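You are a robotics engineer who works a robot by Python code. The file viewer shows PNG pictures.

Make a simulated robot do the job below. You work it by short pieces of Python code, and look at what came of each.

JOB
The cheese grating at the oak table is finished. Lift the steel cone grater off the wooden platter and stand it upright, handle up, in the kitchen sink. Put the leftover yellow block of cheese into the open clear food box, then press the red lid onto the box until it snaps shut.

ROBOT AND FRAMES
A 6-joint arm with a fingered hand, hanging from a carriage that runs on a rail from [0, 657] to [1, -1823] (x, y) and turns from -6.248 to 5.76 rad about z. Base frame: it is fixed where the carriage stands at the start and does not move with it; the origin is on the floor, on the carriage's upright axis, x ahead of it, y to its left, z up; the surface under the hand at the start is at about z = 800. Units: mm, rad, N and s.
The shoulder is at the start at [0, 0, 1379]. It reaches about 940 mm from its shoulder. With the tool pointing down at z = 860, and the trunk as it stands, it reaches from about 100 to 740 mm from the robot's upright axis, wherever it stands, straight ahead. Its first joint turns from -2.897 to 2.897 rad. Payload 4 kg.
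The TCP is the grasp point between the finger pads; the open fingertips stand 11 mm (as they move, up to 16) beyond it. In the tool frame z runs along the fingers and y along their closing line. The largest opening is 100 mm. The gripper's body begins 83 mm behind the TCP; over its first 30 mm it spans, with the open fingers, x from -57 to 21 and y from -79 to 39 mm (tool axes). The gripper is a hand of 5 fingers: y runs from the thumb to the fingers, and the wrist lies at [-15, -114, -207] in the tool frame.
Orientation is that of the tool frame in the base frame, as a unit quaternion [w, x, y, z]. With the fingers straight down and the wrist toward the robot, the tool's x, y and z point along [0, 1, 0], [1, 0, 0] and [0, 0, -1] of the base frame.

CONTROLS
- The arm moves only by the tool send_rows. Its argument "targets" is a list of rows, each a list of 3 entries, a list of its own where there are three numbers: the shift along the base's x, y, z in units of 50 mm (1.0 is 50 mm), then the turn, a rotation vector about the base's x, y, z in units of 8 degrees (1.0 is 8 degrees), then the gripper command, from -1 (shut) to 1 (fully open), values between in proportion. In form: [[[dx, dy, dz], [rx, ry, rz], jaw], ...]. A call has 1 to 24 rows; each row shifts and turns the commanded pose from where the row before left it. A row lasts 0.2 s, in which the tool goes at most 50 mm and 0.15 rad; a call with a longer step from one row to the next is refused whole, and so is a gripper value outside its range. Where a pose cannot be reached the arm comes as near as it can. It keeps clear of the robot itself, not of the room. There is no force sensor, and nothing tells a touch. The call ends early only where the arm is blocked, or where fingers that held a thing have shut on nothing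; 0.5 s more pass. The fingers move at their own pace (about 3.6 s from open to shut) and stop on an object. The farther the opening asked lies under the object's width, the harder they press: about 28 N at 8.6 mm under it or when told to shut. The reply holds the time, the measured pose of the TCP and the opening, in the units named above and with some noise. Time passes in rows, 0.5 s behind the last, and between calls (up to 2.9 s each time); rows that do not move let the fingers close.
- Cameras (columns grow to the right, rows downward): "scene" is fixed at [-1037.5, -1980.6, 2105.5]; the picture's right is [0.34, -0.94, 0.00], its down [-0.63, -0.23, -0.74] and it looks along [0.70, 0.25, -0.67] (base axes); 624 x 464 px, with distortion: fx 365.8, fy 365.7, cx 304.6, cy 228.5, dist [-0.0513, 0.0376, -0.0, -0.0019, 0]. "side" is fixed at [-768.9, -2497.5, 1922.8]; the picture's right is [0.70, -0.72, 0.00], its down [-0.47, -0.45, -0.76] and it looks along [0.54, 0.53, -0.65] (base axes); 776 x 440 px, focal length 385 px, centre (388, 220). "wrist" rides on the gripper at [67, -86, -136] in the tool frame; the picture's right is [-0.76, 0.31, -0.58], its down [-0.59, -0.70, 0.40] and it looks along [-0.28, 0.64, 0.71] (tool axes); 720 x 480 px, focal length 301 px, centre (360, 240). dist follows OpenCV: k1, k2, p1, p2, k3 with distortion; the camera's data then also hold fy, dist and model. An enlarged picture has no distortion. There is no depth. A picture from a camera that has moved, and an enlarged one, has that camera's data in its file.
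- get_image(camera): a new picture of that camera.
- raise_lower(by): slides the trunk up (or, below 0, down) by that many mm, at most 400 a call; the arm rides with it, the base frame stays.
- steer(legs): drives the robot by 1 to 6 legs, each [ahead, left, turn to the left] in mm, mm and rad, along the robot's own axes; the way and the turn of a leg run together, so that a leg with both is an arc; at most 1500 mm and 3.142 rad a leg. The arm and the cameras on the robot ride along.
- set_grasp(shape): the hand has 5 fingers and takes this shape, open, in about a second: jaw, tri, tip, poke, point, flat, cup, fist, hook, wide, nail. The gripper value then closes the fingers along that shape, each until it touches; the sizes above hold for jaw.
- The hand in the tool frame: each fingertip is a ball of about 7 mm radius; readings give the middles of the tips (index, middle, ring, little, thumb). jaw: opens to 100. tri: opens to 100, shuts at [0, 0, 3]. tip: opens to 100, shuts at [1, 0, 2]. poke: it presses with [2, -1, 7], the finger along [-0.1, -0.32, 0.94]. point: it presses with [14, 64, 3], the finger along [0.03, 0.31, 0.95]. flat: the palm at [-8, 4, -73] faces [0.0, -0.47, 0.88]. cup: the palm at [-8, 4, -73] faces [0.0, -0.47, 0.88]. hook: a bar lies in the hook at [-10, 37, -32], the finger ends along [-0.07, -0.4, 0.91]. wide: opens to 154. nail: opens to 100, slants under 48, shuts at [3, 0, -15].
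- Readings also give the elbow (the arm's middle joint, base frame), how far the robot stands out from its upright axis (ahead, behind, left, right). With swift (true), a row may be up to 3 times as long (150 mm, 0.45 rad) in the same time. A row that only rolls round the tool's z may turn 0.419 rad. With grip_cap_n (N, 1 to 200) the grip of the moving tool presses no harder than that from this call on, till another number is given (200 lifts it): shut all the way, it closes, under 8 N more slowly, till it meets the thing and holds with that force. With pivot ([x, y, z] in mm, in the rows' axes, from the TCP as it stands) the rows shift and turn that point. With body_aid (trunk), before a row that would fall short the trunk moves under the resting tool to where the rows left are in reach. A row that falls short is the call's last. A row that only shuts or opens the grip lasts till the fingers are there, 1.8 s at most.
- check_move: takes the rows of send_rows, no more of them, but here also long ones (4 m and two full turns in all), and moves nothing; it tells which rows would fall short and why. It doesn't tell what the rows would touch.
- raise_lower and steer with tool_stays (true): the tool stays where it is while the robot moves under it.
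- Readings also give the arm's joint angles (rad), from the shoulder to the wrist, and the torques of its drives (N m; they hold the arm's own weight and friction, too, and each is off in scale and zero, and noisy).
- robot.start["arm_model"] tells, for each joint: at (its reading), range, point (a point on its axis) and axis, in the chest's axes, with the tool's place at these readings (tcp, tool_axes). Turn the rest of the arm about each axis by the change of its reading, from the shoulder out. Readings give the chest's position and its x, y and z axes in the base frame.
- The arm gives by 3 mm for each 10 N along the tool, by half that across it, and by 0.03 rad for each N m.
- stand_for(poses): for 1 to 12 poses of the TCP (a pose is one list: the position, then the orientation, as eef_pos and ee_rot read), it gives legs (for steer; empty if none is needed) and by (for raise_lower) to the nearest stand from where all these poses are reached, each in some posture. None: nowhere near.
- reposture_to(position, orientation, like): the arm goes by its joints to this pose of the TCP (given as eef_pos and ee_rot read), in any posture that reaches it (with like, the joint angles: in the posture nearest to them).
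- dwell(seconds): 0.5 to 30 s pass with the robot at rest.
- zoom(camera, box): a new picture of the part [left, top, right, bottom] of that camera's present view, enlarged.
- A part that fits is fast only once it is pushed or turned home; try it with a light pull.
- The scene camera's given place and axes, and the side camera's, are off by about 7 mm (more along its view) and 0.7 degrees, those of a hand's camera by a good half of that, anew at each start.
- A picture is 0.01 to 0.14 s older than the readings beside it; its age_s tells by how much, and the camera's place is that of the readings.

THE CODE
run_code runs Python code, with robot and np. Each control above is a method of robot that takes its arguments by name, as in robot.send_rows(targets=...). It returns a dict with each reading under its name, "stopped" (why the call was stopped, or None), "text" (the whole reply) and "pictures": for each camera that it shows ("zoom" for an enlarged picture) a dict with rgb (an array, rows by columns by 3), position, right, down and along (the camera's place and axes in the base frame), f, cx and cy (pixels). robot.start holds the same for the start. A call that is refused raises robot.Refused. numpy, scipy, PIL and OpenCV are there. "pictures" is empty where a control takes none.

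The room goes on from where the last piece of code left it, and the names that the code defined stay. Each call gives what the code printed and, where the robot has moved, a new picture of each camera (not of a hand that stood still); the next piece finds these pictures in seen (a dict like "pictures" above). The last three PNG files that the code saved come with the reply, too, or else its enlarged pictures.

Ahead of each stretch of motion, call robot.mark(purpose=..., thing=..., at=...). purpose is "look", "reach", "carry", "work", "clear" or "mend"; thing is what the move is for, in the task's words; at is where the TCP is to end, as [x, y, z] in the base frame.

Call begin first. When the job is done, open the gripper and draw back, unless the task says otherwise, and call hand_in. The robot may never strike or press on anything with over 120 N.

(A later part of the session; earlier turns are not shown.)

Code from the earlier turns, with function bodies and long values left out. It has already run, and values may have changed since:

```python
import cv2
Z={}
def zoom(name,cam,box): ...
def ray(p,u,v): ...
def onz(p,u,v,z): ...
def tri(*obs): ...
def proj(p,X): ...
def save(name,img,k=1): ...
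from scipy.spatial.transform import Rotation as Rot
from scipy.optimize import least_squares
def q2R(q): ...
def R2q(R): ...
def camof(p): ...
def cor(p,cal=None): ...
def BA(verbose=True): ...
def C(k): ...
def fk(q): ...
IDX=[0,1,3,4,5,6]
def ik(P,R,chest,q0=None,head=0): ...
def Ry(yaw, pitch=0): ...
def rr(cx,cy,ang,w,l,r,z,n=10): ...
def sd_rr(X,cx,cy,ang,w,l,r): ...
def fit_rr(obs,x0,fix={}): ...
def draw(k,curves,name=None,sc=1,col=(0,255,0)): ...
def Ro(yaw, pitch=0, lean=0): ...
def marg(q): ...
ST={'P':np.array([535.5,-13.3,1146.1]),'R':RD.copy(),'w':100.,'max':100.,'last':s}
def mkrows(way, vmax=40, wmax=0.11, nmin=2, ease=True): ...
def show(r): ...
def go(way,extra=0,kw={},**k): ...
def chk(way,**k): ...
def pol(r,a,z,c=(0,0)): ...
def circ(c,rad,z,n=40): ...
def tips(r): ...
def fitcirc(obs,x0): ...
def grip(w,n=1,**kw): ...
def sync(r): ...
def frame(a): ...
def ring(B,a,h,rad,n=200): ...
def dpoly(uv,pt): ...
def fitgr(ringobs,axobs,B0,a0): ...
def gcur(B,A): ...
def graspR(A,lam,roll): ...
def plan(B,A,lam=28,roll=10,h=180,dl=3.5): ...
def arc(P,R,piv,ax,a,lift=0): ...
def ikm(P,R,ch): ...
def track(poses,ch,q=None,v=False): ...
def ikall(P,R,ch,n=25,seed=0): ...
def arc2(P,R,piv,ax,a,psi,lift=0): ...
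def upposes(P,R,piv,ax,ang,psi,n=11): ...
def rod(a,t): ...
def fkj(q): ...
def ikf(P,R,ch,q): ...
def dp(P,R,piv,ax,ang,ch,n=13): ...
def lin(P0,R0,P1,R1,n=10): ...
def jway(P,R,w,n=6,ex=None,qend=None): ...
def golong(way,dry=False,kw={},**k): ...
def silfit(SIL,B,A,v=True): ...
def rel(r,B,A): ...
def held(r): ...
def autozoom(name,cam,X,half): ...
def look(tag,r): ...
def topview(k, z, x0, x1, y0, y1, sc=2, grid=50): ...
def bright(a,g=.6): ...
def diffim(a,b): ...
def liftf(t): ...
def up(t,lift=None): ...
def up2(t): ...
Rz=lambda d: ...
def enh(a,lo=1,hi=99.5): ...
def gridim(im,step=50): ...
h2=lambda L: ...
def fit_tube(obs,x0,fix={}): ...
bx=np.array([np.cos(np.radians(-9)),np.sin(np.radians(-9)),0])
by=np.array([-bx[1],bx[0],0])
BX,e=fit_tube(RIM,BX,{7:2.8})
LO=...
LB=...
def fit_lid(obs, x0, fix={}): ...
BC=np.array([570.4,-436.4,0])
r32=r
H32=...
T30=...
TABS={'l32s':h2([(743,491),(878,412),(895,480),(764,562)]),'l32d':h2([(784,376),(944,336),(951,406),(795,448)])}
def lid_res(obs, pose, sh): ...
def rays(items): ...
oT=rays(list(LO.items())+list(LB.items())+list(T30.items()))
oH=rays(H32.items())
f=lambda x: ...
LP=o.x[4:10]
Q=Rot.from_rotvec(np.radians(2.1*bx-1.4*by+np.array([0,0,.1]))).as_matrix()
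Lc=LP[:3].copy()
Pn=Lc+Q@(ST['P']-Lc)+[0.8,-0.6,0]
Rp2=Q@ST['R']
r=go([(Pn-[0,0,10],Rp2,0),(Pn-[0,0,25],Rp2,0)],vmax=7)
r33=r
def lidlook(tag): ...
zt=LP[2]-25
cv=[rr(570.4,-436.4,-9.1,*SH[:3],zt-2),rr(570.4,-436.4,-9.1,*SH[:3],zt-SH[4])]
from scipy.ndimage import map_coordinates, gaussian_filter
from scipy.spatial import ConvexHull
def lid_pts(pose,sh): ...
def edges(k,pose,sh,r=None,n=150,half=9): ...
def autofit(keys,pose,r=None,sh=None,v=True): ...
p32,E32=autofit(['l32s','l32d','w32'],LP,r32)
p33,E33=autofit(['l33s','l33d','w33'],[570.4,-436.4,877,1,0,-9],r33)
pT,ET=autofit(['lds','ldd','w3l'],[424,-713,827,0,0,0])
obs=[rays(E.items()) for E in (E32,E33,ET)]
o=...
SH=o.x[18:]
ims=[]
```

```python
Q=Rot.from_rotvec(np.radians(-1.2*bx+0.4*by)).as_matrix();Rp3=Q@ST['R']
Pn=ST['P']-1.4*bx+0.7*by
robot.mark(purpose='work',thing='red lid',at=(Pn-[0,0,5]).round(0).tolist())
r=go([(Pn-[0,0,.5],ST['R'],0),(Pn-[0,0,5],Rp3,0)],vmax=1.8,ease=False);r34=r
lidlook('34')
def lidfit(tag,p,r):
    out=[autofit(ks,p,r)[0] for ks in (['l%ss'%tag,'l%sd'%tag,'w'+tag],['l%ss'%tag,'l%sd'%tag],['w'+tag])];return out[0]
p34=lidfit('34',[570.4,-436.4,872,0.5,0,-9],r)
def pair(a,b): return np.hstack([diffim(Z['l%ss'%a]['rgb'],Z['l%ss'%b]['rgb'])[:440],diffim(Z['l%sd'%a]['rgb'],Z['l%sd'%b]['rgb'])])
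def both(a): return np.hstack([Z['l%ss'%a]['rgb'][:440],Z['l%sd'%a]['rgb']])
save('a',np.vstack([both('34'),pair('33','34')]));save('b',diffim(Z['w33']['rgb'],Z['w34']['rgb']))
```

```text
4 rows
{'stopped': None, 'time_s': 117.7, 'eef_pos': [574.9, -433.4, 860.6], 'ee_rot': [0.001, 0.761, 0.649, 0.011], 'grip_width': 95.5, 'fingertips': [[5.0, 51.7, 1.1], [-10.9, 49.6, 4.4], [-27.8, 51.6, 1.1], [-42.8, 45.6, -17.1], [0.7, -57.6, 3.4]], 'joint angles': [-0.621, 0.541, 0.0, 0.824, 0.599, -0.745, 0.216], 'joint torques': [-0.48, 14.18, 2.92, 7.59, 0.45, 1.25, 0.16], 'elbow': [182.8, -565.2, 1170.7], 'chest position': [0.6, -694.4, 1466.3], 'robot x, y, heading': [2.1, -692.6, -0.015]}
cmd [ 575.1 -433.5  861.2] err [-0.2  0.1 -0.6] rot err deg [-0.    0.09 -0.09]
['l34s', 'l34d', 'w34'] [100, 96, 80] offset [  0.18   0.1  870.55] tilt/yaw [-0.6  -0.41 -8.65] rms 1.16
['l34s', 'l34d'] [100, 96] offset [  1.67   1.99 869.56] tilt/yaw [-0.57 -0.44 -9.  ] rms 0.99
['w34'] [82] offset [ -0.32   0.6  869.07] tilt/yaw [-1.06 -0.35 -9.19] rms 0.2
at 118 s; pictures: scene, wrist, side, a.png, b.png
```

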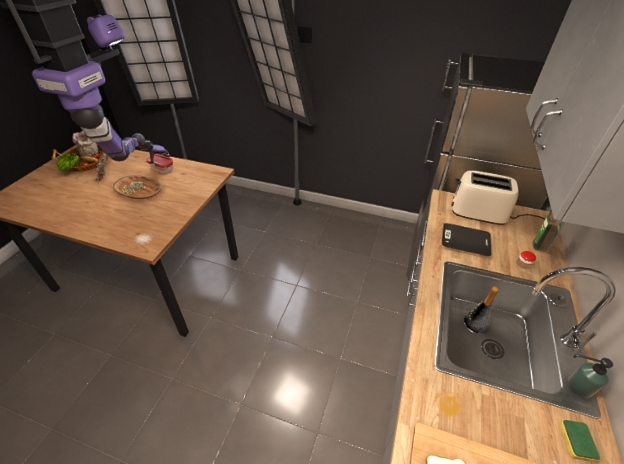

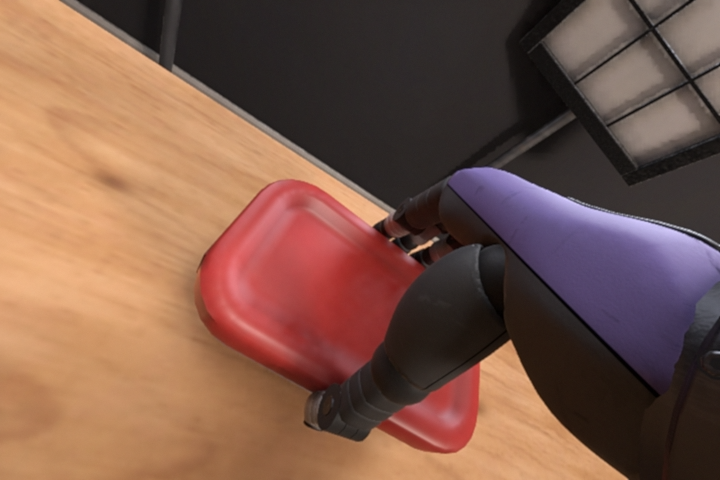

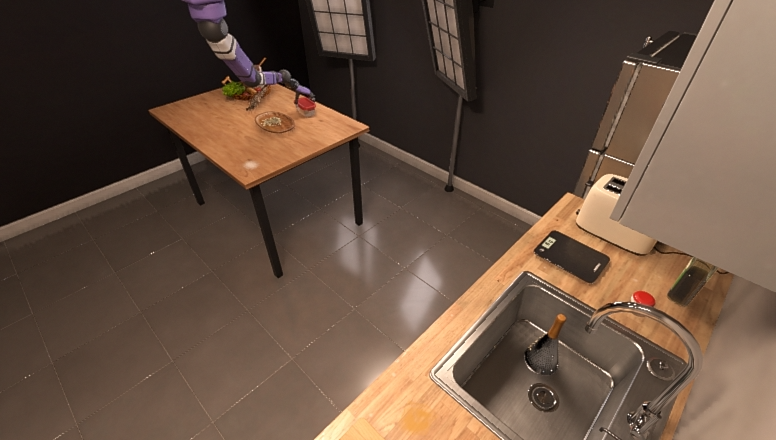

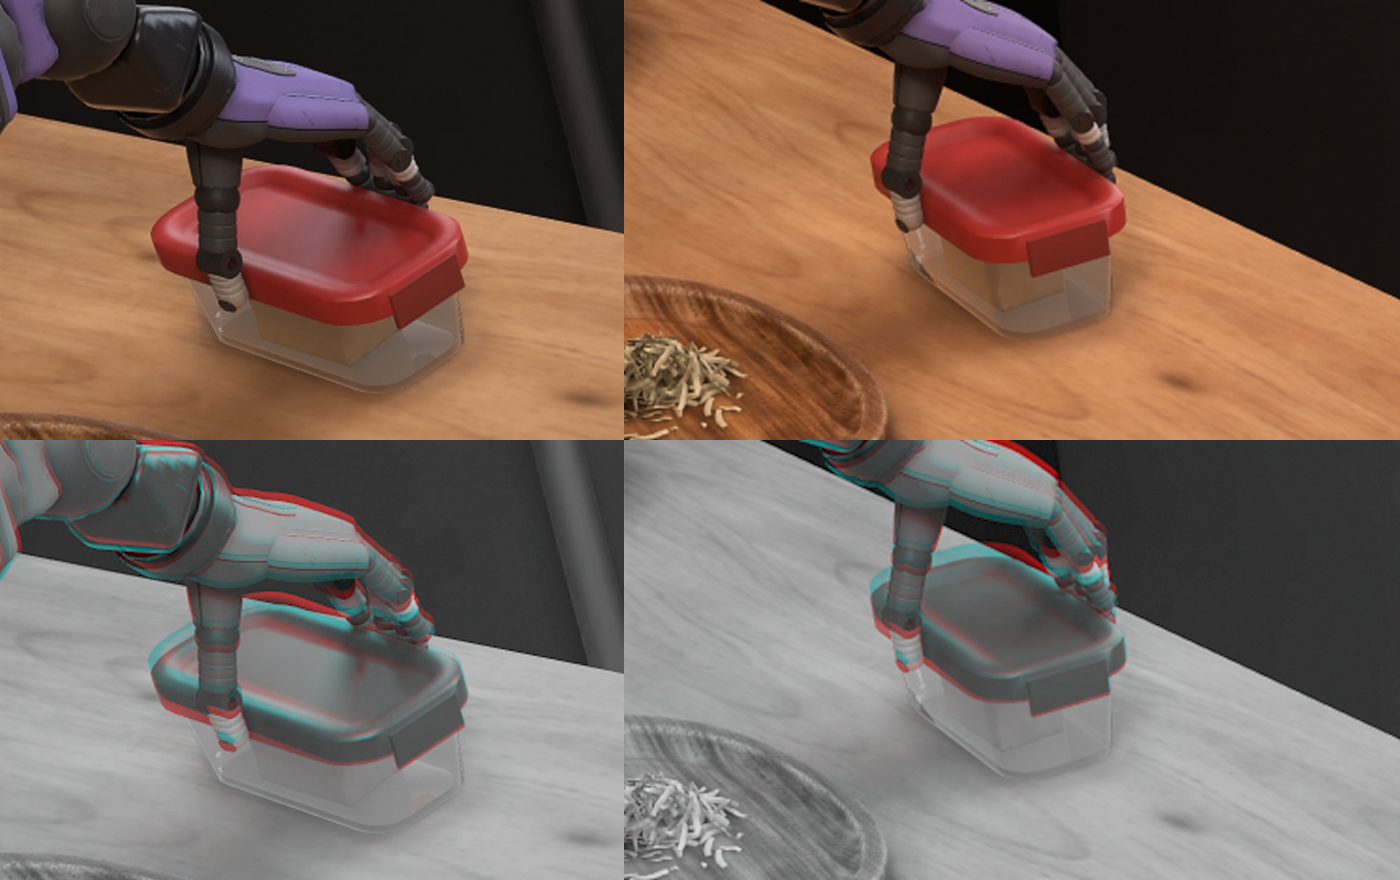

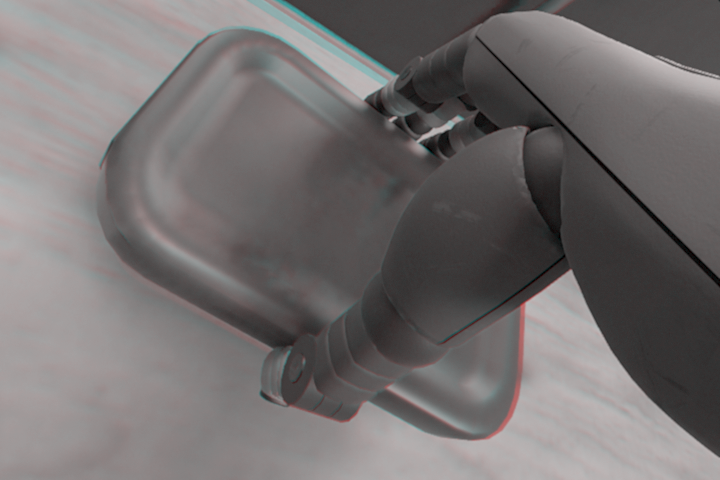

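```python
Rp4=Rot.from_rotvec(np.radians(0.5*bx)).as_matrix()@ST['R']
robot.mark(purpose='work',thing='red lid',at=(ST['P']-[0,0,5]).round(0).tolist())
r=go([(ST['P']-[0,0,5],Rp4,0)],vmax=1.8,ease=False);r35=r
lidlook('35');p35=lidfit('35',p34-[0,0,2,0,0,0],r)
save('a',np.vstack([both('35'),pair('34','35')]));save('b',diffim(Z['w34']['rgb'],Z['w35']['rgb']))
```

```text
3 rows
{'stopped': None, 'time_s': 118.6, 'eef_pos': [576.4, -433.0, 859.1], 'ee_rot': [0.0, 0.762, 0.648, 0.013], 'grip_width': 96.3, 'fingertips': [[6.2, 51.9, 0.6], [-10.9, 49.6, 4.4], [-27.8, 51.6, 1.1], [-42.8, 45.6, -17.1], [0.7, -57.6, 3.4]], 'joint angles': [-0.62, 0.546, 0.0, 0.806, 0.592, -0.733, 0.227], 'joint torques': [-0.34, 11.48, 2.37, 6.48, 0.26, 0.84, 0.21], 'elbow': [184.7, -566.1, 1169.2], 'chest position': [0.7, -694.4, 1466.4], 'robot x, y, heading': [2.1, -692.6, -0.017]}
cmd [ 575.1 -433.5  856.2] err [1.3 0.5 2.9] rot err deg [-0.26  0.08 -0.25]
['l35s', 'l35d', 'w35'] [100, 97, 83] offset [  1.16   1.07 868.01] tilt/yaw [ 0.22 -0.19 -8.79] rms 0.74
['l35s', 'l35d'] [100, 98] offset [  2.     2.45 867.29] tilt/yaw [ 0.22 -0.32 -8.8 ] rms 0.77
['w35'] [83] offset [  1.22   0.91 867.18] tilt/yaw [-0.18 -0.39 -9.08] rms 0.2
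at 119 s; pictures: scene, wrist, side, a.png, b.png
```

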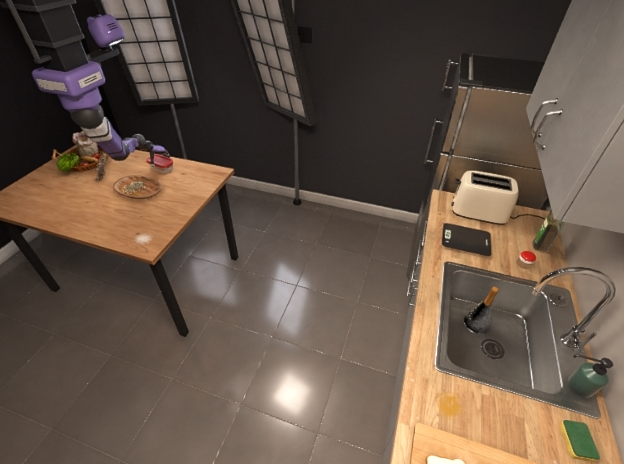

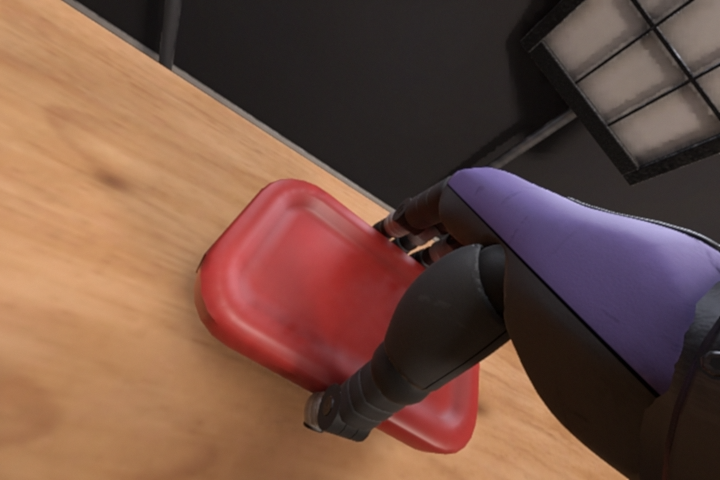

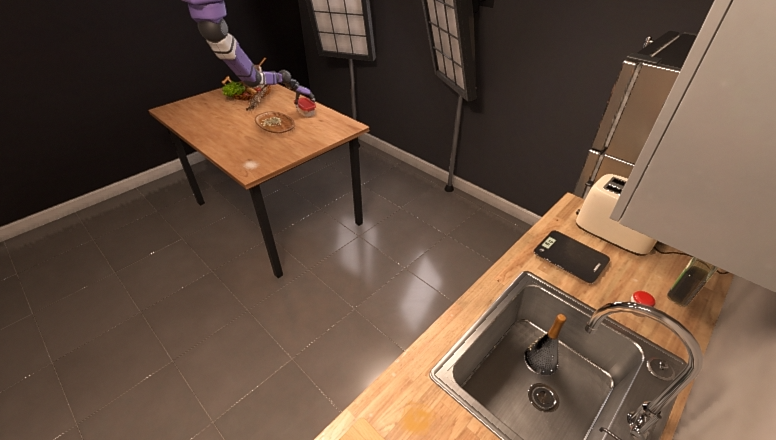

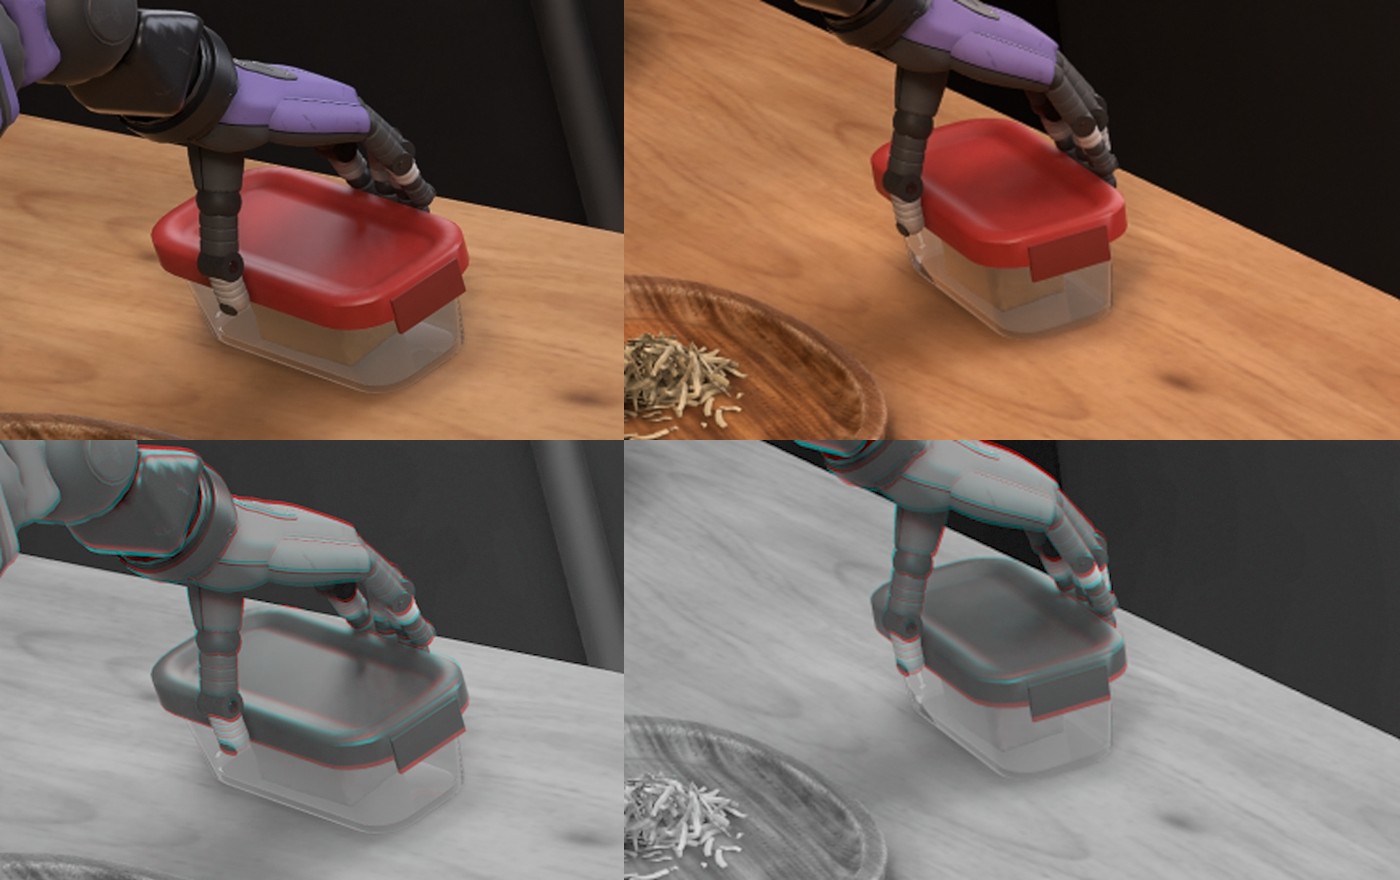

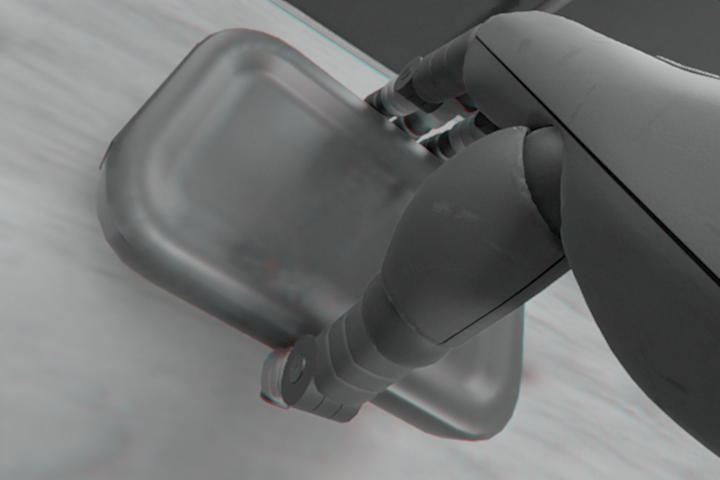

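```python
zoom('e35d','side',[290,95,322,113]);zoom('e35s','scene',[146,153,176,175])
robot.mark(purpose='work',thing='red lid',at=(ST['P']-[0,0,6]).round(0).tolist())
r=go([(ST['P']-[0,0,6]-bx*1.0-by*0.6,ST['R'],0)],vmax=1.5,ease=False,extra=2,kw={'grip_cap_n':26});r36=r
lidlook('36');p36=lidfit('36',p35,r)
zoom('e36d','side',[290,95,322,113]);zoom('e36s','scene',[146,153,176,175])
save('a',np.vstack([both('36'),pair('35','36')]));save('b',diffim(Z['w35']['rgb'],Z['w36']['rgb']))
def force(r,r0):
    J=fkj(np.array(r['joint angles']))[2][:3]/1000;dt=(np.array(r['joint torques'])-r0['joint torques'])[IDX]
    return -np.linalg.lstsq(J.T,dt,rcond=None)[0]
print(force(r35,r34),force(r36,r34))
```

```text
7 rows
{'stopped': None, 'time_s': 120.1, 'eef_pos': [577.0, -433.0, 857.4], 'ee_rot': [0.003, 0.761, 0.649, 0.016], 'grip_width': 98.2, 'fingertips': [[6.2, 51.9, 0.6], [-12.0, 48.7, 4.5], [-28.4, 50.4, 1.6], [-42.8, 45.6, -17.1], [-0.8, -57.8, 3.1]], 'joint angles': [-0.621, 0.546, 0.0, 0.796, 0.588, -0.721, 0.236], 'joint torques': [-0.22, 9.2, 2.54, 4.33, -0.1, -0.04, 0.2], 'elbow': [184.7, -566.1, 1169.2], 'chest position': [0.8, -694.3, 1466.4], 'robot x, y, heading': [2.1, -692.6, -0.017]}
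cmd [ 574.1 -433.9  850.2] err [2.9 0.9 7.2] rot err deg [-0.3  -0.41 -0.09]
['l36s', 'l36d', 'w36'] [100, 95, 82] offset [  0.78   0.51 867.36] tilt/yaw [ 0.14 -0.18 -9.  ] rms 0.88
['l36s', 'l36d'] [99, 96] offset [  2.03   2.35 866.3 ] tilt/yaw [ 0.23 -0.22 -9.02] rms 0.85
['w36'] [83] offset [  0.5   1.1 867.3] tilt/yaw [-0.23 -0.26 -9.27] rms 0.19
[0.683 0.477 3.111] [-0.701 -0.171  8.782]
at 120 s; pictures: scene, wrist, side, a.png, b.png
```

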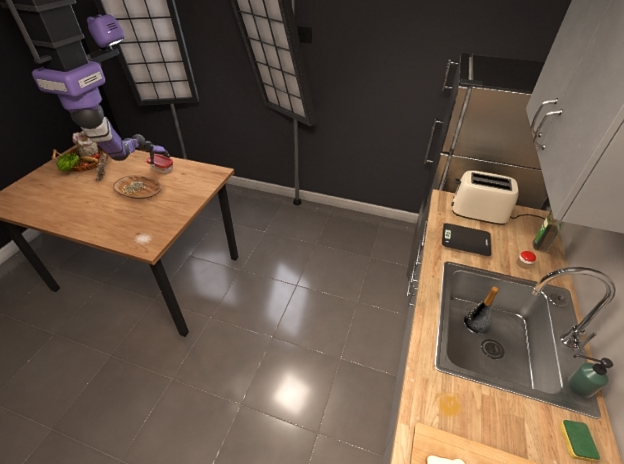

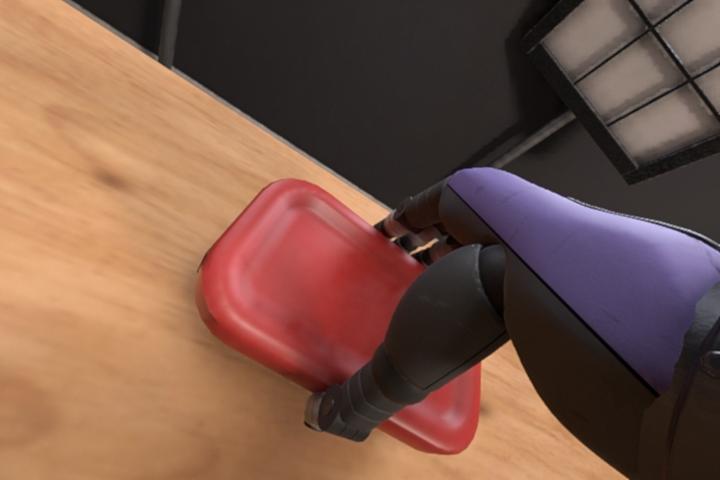

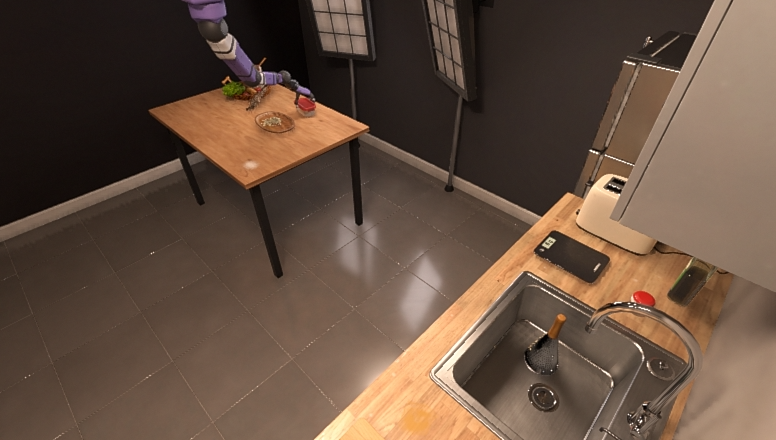

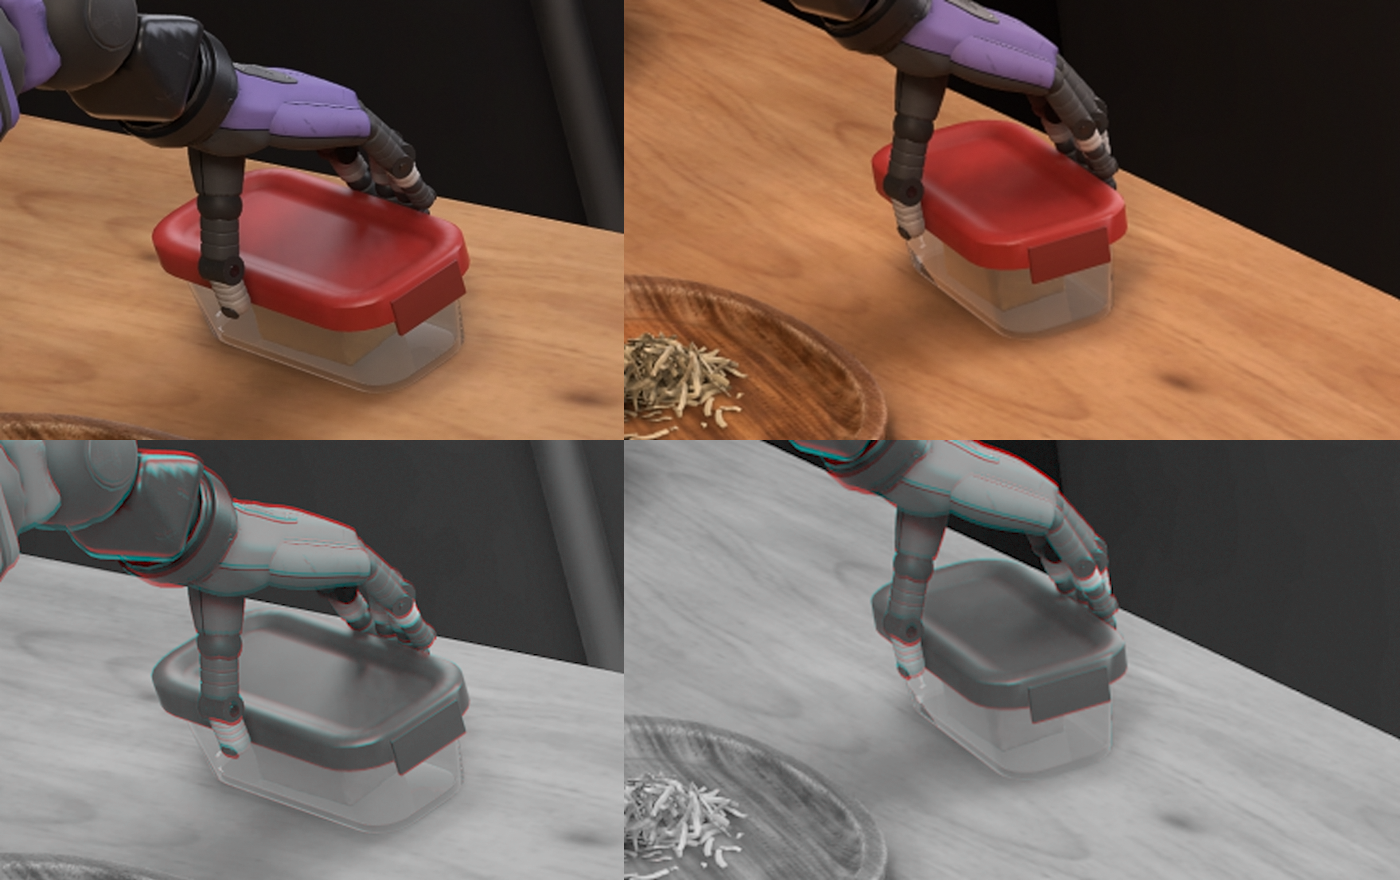

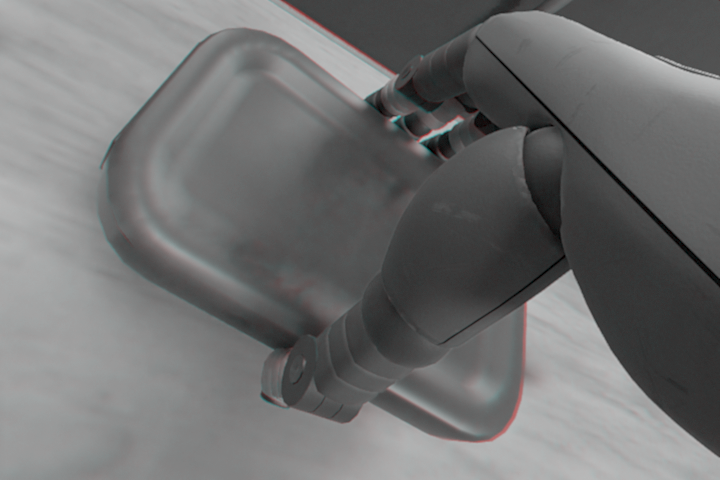

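```python
r=go([(ST['P']-[0,0,10]-bx*3.0-by*1.5,ST['R'],0)],vmax=2.5,ease=False,extra=1);r37=r
lidlook('37');p37=lidfit('37',p36,r);print(force(r37,r34))
zoom('e37d','side',[290,95,322,113]);zoom('e37s','scene',[146,153,176,175])
save('a',np.vstack([both('37'),pair('36','37')]));save('b',diffim(Z['w36']['rgb'],Z['w37']['rgb']))
```

```text
6 rows
{'stopped': None, 'time_s': 121.7, 'eef_pos': [578.8, -431.7, 854.8], 'ee_rot': [0.002, 0.762, 0.647, 0.021], 'grip_width': 96.8, 'fingertips': [[3.9, 50.5, 1.6], [-12.3, 47.7, 3.4], [-28.4, 50.4, 1.6], [-42.8, 45.6, -17.1], [-1.0, -57.9, 2.1]], 'joint angles': [-0.62, 0.541, 0.0, 0.796, 0.578, -0.707, 0.251], 'joint torques': [0.51, 2.11, 2.41, -0.36, -0.65, -2.01, -0.08], 'elbow': [184.3, -566.9, 1167.5], 'chest position': [1.1, -692.5, 1466.0], 'robot x, y, heading': [2.1, -692.6, -0.015]}
cmd [ 570.9 -434.9  840.2] err [ 7.9  3.2 14.6] rot err deg [ 0.16 -0.77 -0.34]
['l37s', 'l37d', 'w37'] [99, 96, 84] offset [  1.71   1.2  866.94] tilt/yaw [ 0.21 -0.08 -8.93] rms 0.57
['l37s', 'l37d'] [98, 95] offset [  2.52   2.9  866.13] tilt/yaw [ 0.19 -0.25 -8.93] rms 0.63
['w37'] [83] offset [  1.99   0.71 866.15] tilt/yaw [-0.13 -0.53 -9.04] rms 0.18
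[-0.827  0.628 20.067]
at 122 s; pictures: scene, wrist, side, a.png, b.png
```

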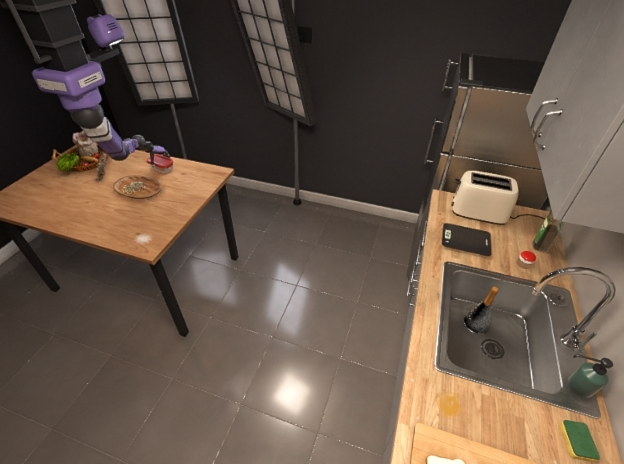

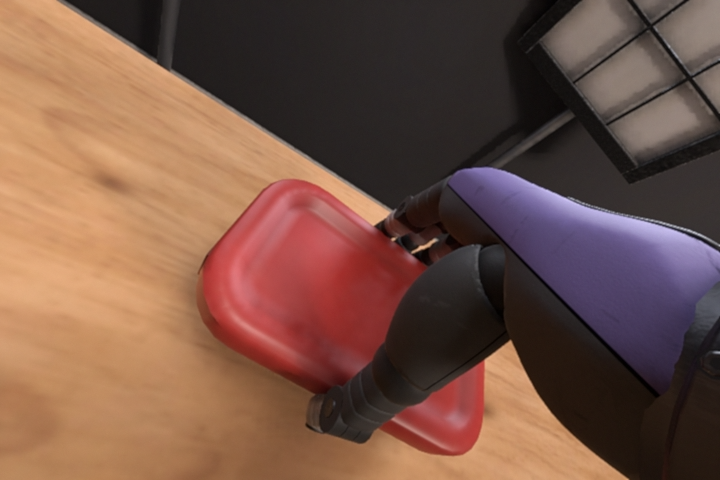

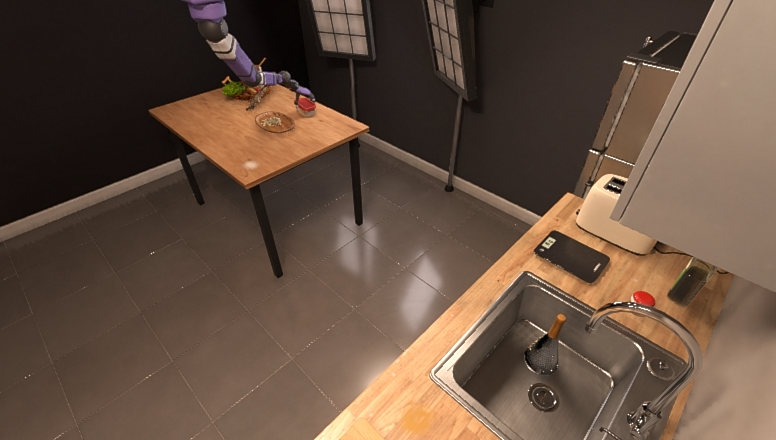

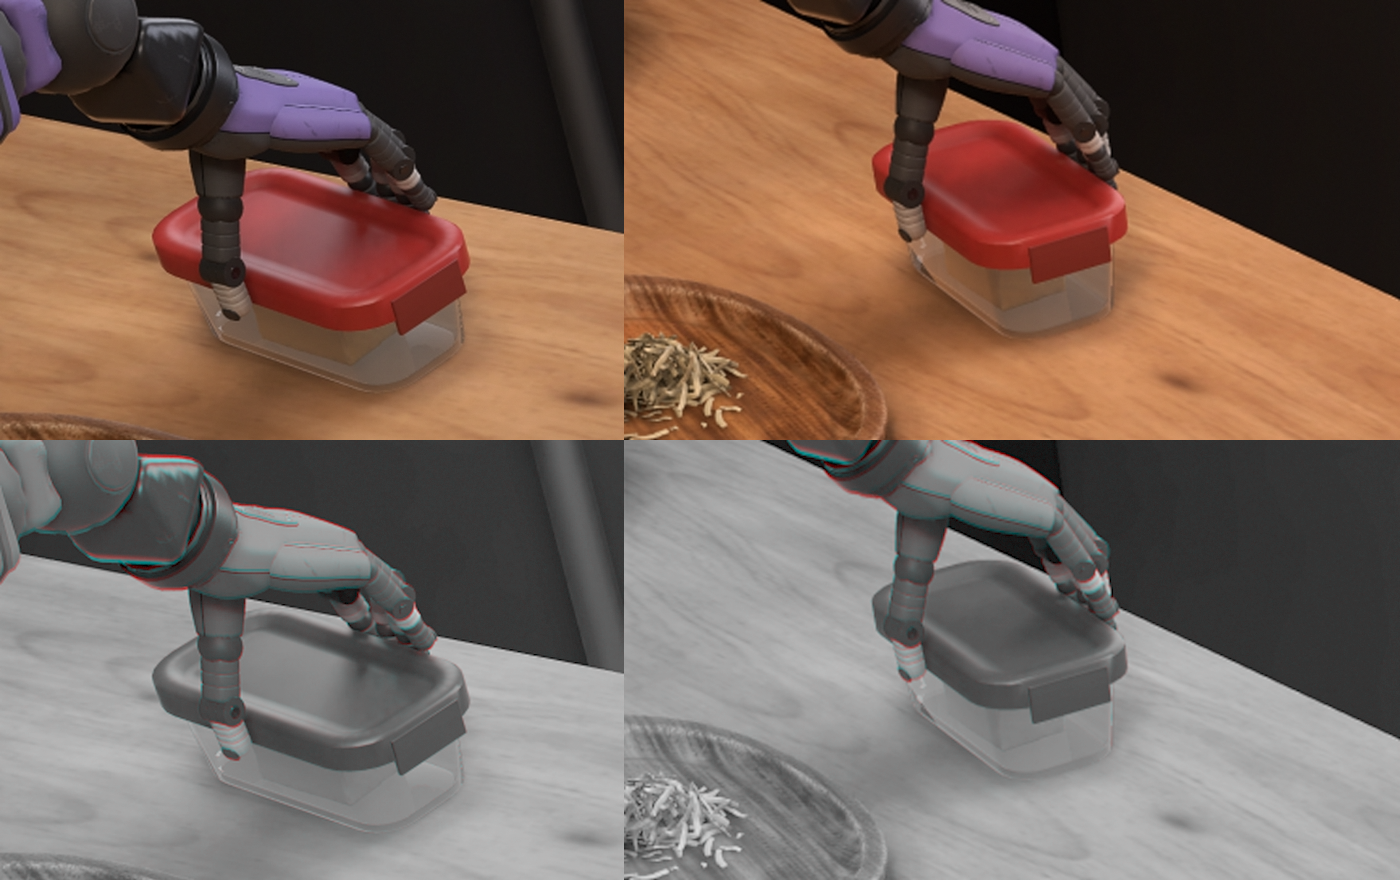

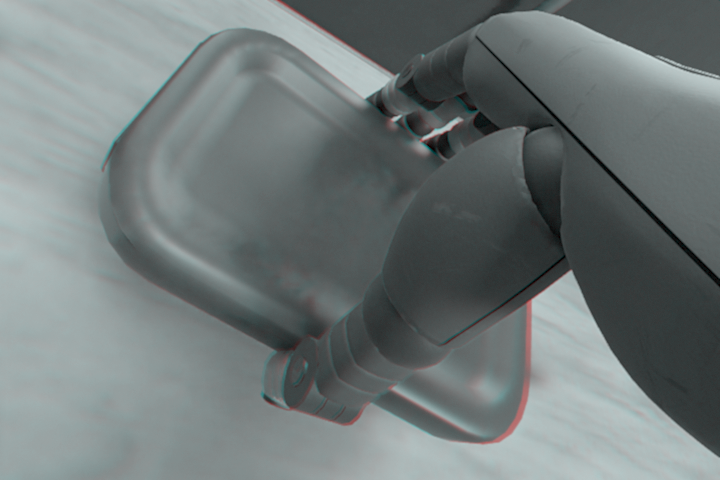

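```python
robot.mark(purpose='work',thing='red lid',at=[576,-433,865])
r=go([([575.8,-433.0,856.5],ST['R'],0),([576.2,-432.8,865.5],ST['R'],0)],vmax=4.5);r38=r
lidlook('38');p38=lidfit('38',p37+[0,0,5,0,0,0],r);print(force(r38,r34))
save('a',np.vstack([both('38'),pair('37','38')]))
```

```text
8 rows
{'stopped': None, 'time_s': 123.5, 'eef_pos': [576.3, -433.5, 864.0], 'ee_rot': [0.0, 0.76, 0.649, 0.014], 'grip_width': 96.8, 'fingertips': [[6.8, 51.0, 1.1], [-11.4, 49.3, 3.4], [-26.3, 50.8, 0.7], [-42.8, 45.6, -17.1], [-0.1, -58.3, 3.2]], 'joint angles': [-0.62, 0.534, 0.0, 0.843, 0.599, -0.752, 0.211], 'joint torques': [-0.12, 15.17, 2.4, 8.16, 0.55, 1.77, 0.24], 'elbow': [181.6, -567.9, 1166.9], 'chest position': [-0.5, -692.1, 1466.8], 'robot x, y, heading': [2.1, -692.6, -0.015]}
cmd [ 576.2 -432.8  865.5] err [ 0.1 -0.7 -1.5] rot err deg [-0.19 -0.02 -0.01]
['l38s', 'l38d', 'w38'] [96, 95, 84] offset [  0.59   0.31 874.25] tilt/yaw [-1.15 -0.02 -8.99] rms 0.87
['l38s', 'l38d'] [97, 96] offset [  2.01   2.89 872.99] tilt/yaw [-1.16 -0.24 -9.04] rms 1.06
['w38'] [81] offset [  0.88  -0.22 873.06] tilt/yaw [-1.63 -0.19 -9.23] rms 0.21
[-1.846 -0.163 -0.129]
at 124 s; pictures: scene, wrist, side, a.png
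```

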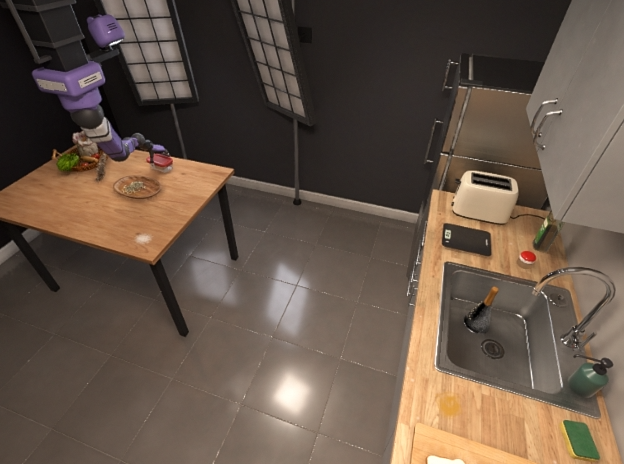

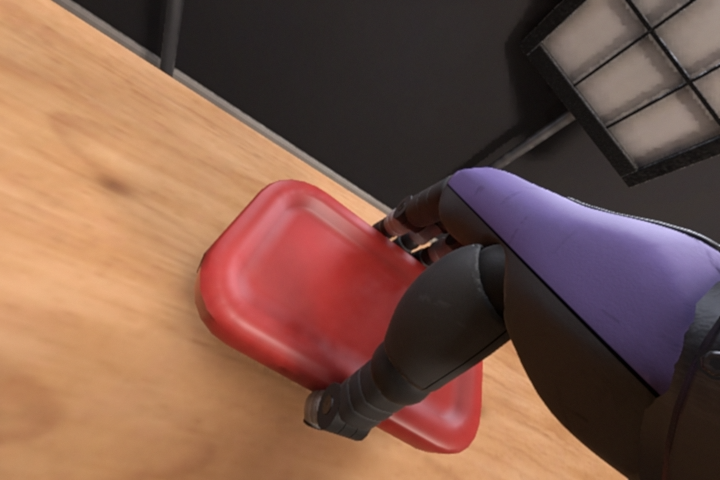

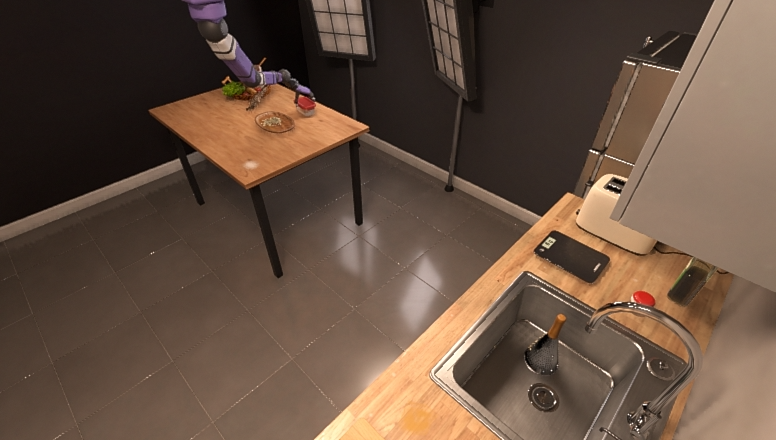

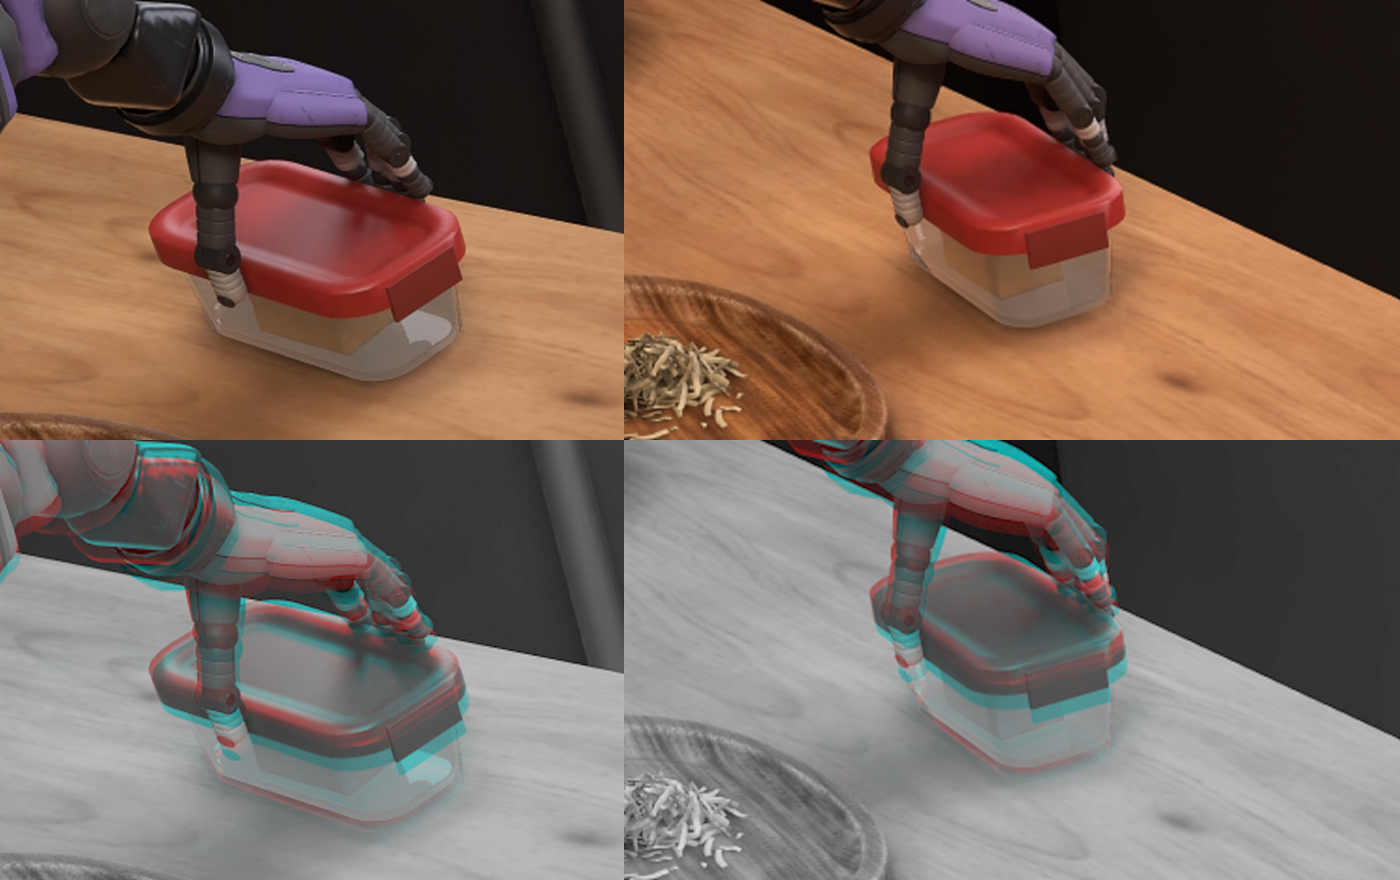

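```python
robot.mark(purpose='carry',thing='clear food box',at=[576,-433,857])
r=go([([576,-433,856.5],ST['R'],0)],vmax=3,ease=False)
robot.mark(purpose='clear',thing='red lid',at=[500,-480,990])
r=grip(116)
if r['grip_width']>108:
    r=golong([(ST['P']+[0,0,45],ST['R'],118),([555,-445,955],Ro(-4),118),([500,-480,990],Ro(6),118)],vmax=30)
r39=r
lidlook('39');print(autofit(['l39s','l39d'],p37)[0])
zoom('k39d','side',[485,285,661,385]);zoom('k39s','scene',[440,265,560,355])
zoom('s39','scene',[50,120,220,250]);zoom('d39','side',[200,55,340,160])
save('a',np.vstack([both('39'),np.hstack([Z['k39s']['rgb'][:440],Z['k39d']['rgb']])]))
save('b',np.hstack([diffim(Z['s0']['rgb'],Z['s39']['rgb'])[:440],diffim(Z['d0']['rgb'],Z['d39']['rgb'])]))
print('grater top',tri((C('k39s'),286,121),(C('k39d'),337,141)))
print('grater base',fitcirc({'k39s':[(125,275),(135,307),(170,338),(215,349),(250,335)],'k39d':[(174,310),(182,350),(220,388),(265,399),(305,387),(323,355)]},[52,-2390,740,54]))
```

```text
3 rows
{'stopped': None, 'time_s': 124.5, 'eef_pos': [576.9, -433.5, 857.4], 'ee_rot': [0.001, 0.761, 0.649, 0.017], 'grip_width': 96.8, 'fingertips': [[6.8, 51.0, 1.1], [-11.3, 49.6, 3.6], [-26.3, 50.8, 0.7], [-42.8, 45.6, -17.1], [-1.6, -57.4, 2.6]], 'joint angles': [-0.618, 0.541, 0.0, 0.808, 0.581, -0.726, 0.236], 'joint torques': [0.11, 12.89, 2.11, 7.62, 0.26, 1.13, 0.04], 'elbow': [187.7, -567.6, 1167.8], 'chest position': [-0.4, -692.0, 1466.9], 'robot x, y, heading': [2.1, -692.6, -0.017]}
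cmd [ 576.  -433.   856.5] err [ 0.9 -0.5  0.9] rot err deg [-0.05 -0.35 -0.09]
{'stopped': None, 'time_s': 125.9, 'eef_pos': [575.3, -432.6, 856.2], 'ee_rot': [0.0, 0.76, 0.649, 0.014], 'grip_width': 113.6, 'fingertips': [[6.4, 63.6, -4.7], [-10.6, 64.1, -1.3], [-27.8, 66.0, -4.5], [-43.7, 60.8, -26.2], [-0.4, -66.2, -1.2]], 'joint angles': [-0.618, 0.545, 0.0, 0.798, 0.579, -0.723, 0.237], 'joint torques': [-0.09, 14.03, 2.83, 7.41, 0.45, 1.28, 0.12], 'elbow': [183.1, -567.1, 1167.6], 'chest position': [-0.4, -692.0, 1466.8], 'robot x, y, heading': [2.1, -692.6, -0.015]}
cmd [ 576.  -433.   856.5] err [-0.7  0.4 -0.3] rot err deg [-0.19 -0.02 -0.01]
8 rows; margin,dq,z elbow,j5,wrist [   0.484    0.155 1120.945 1075.745 1060.938] [-0.596  0.283  0.     1.675  0.982 -1.222 -0.549]
{'stopped': None, 'time_s': 128.0, 'eef_pos': [499.6, -480.8, 990.0], 'ee_rot': [-0.001, 0.669, 0.744, 0.0], 'grip_width': 117.6, 'fingertips': [[5.9, 63.4, -5.0], [-11.5, 65.8, -0.9], [-28.2, 66.1, -4.5], [-44.4, 61.9, -26.7], [0.1, -66.9, -1.7]], 'joint angles': [-0.62, 0.284, 0.0, 1.677, 0.997, -1.223, -0.56], 'joint torques': [0.45, 10.64, 2.44, 7.71, 0.0, 0.9, 0.12], 'elbow': [118.2, -612.6, 1119.4], 'chest position': [-0.5, -692.0, 1466.8], 'robot x, y, heading': [2.1, -692.6, -0.015]}
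cmd [ 500. -480.  990.] err [-0.4 -0.8  0. ] rot err deg [0.08 0.09 0.08]
['l39s', 'l39d'] [130, 127] offset [  1.89   1.87 866.52] tilt/yaw [ 0.26 -0.31 -8.65] rms 0.47
[ 572.562 -434.847  866.522    0.265   -0.311   -8.645]
grater top (array([   54.355, -2391.481,   974.051]), [0.2, 0.2])
grater base (array([   54.251, -2392.688,   735.237,    53.769]), array([ 0.3, -0.2, -0.4, -0.8, -0. , -1. ,  0.9,  1.7, -0.5, -0.7,  0.7]))
at 128 s; pictures: scene, wrist, side, a.png, b.png
```

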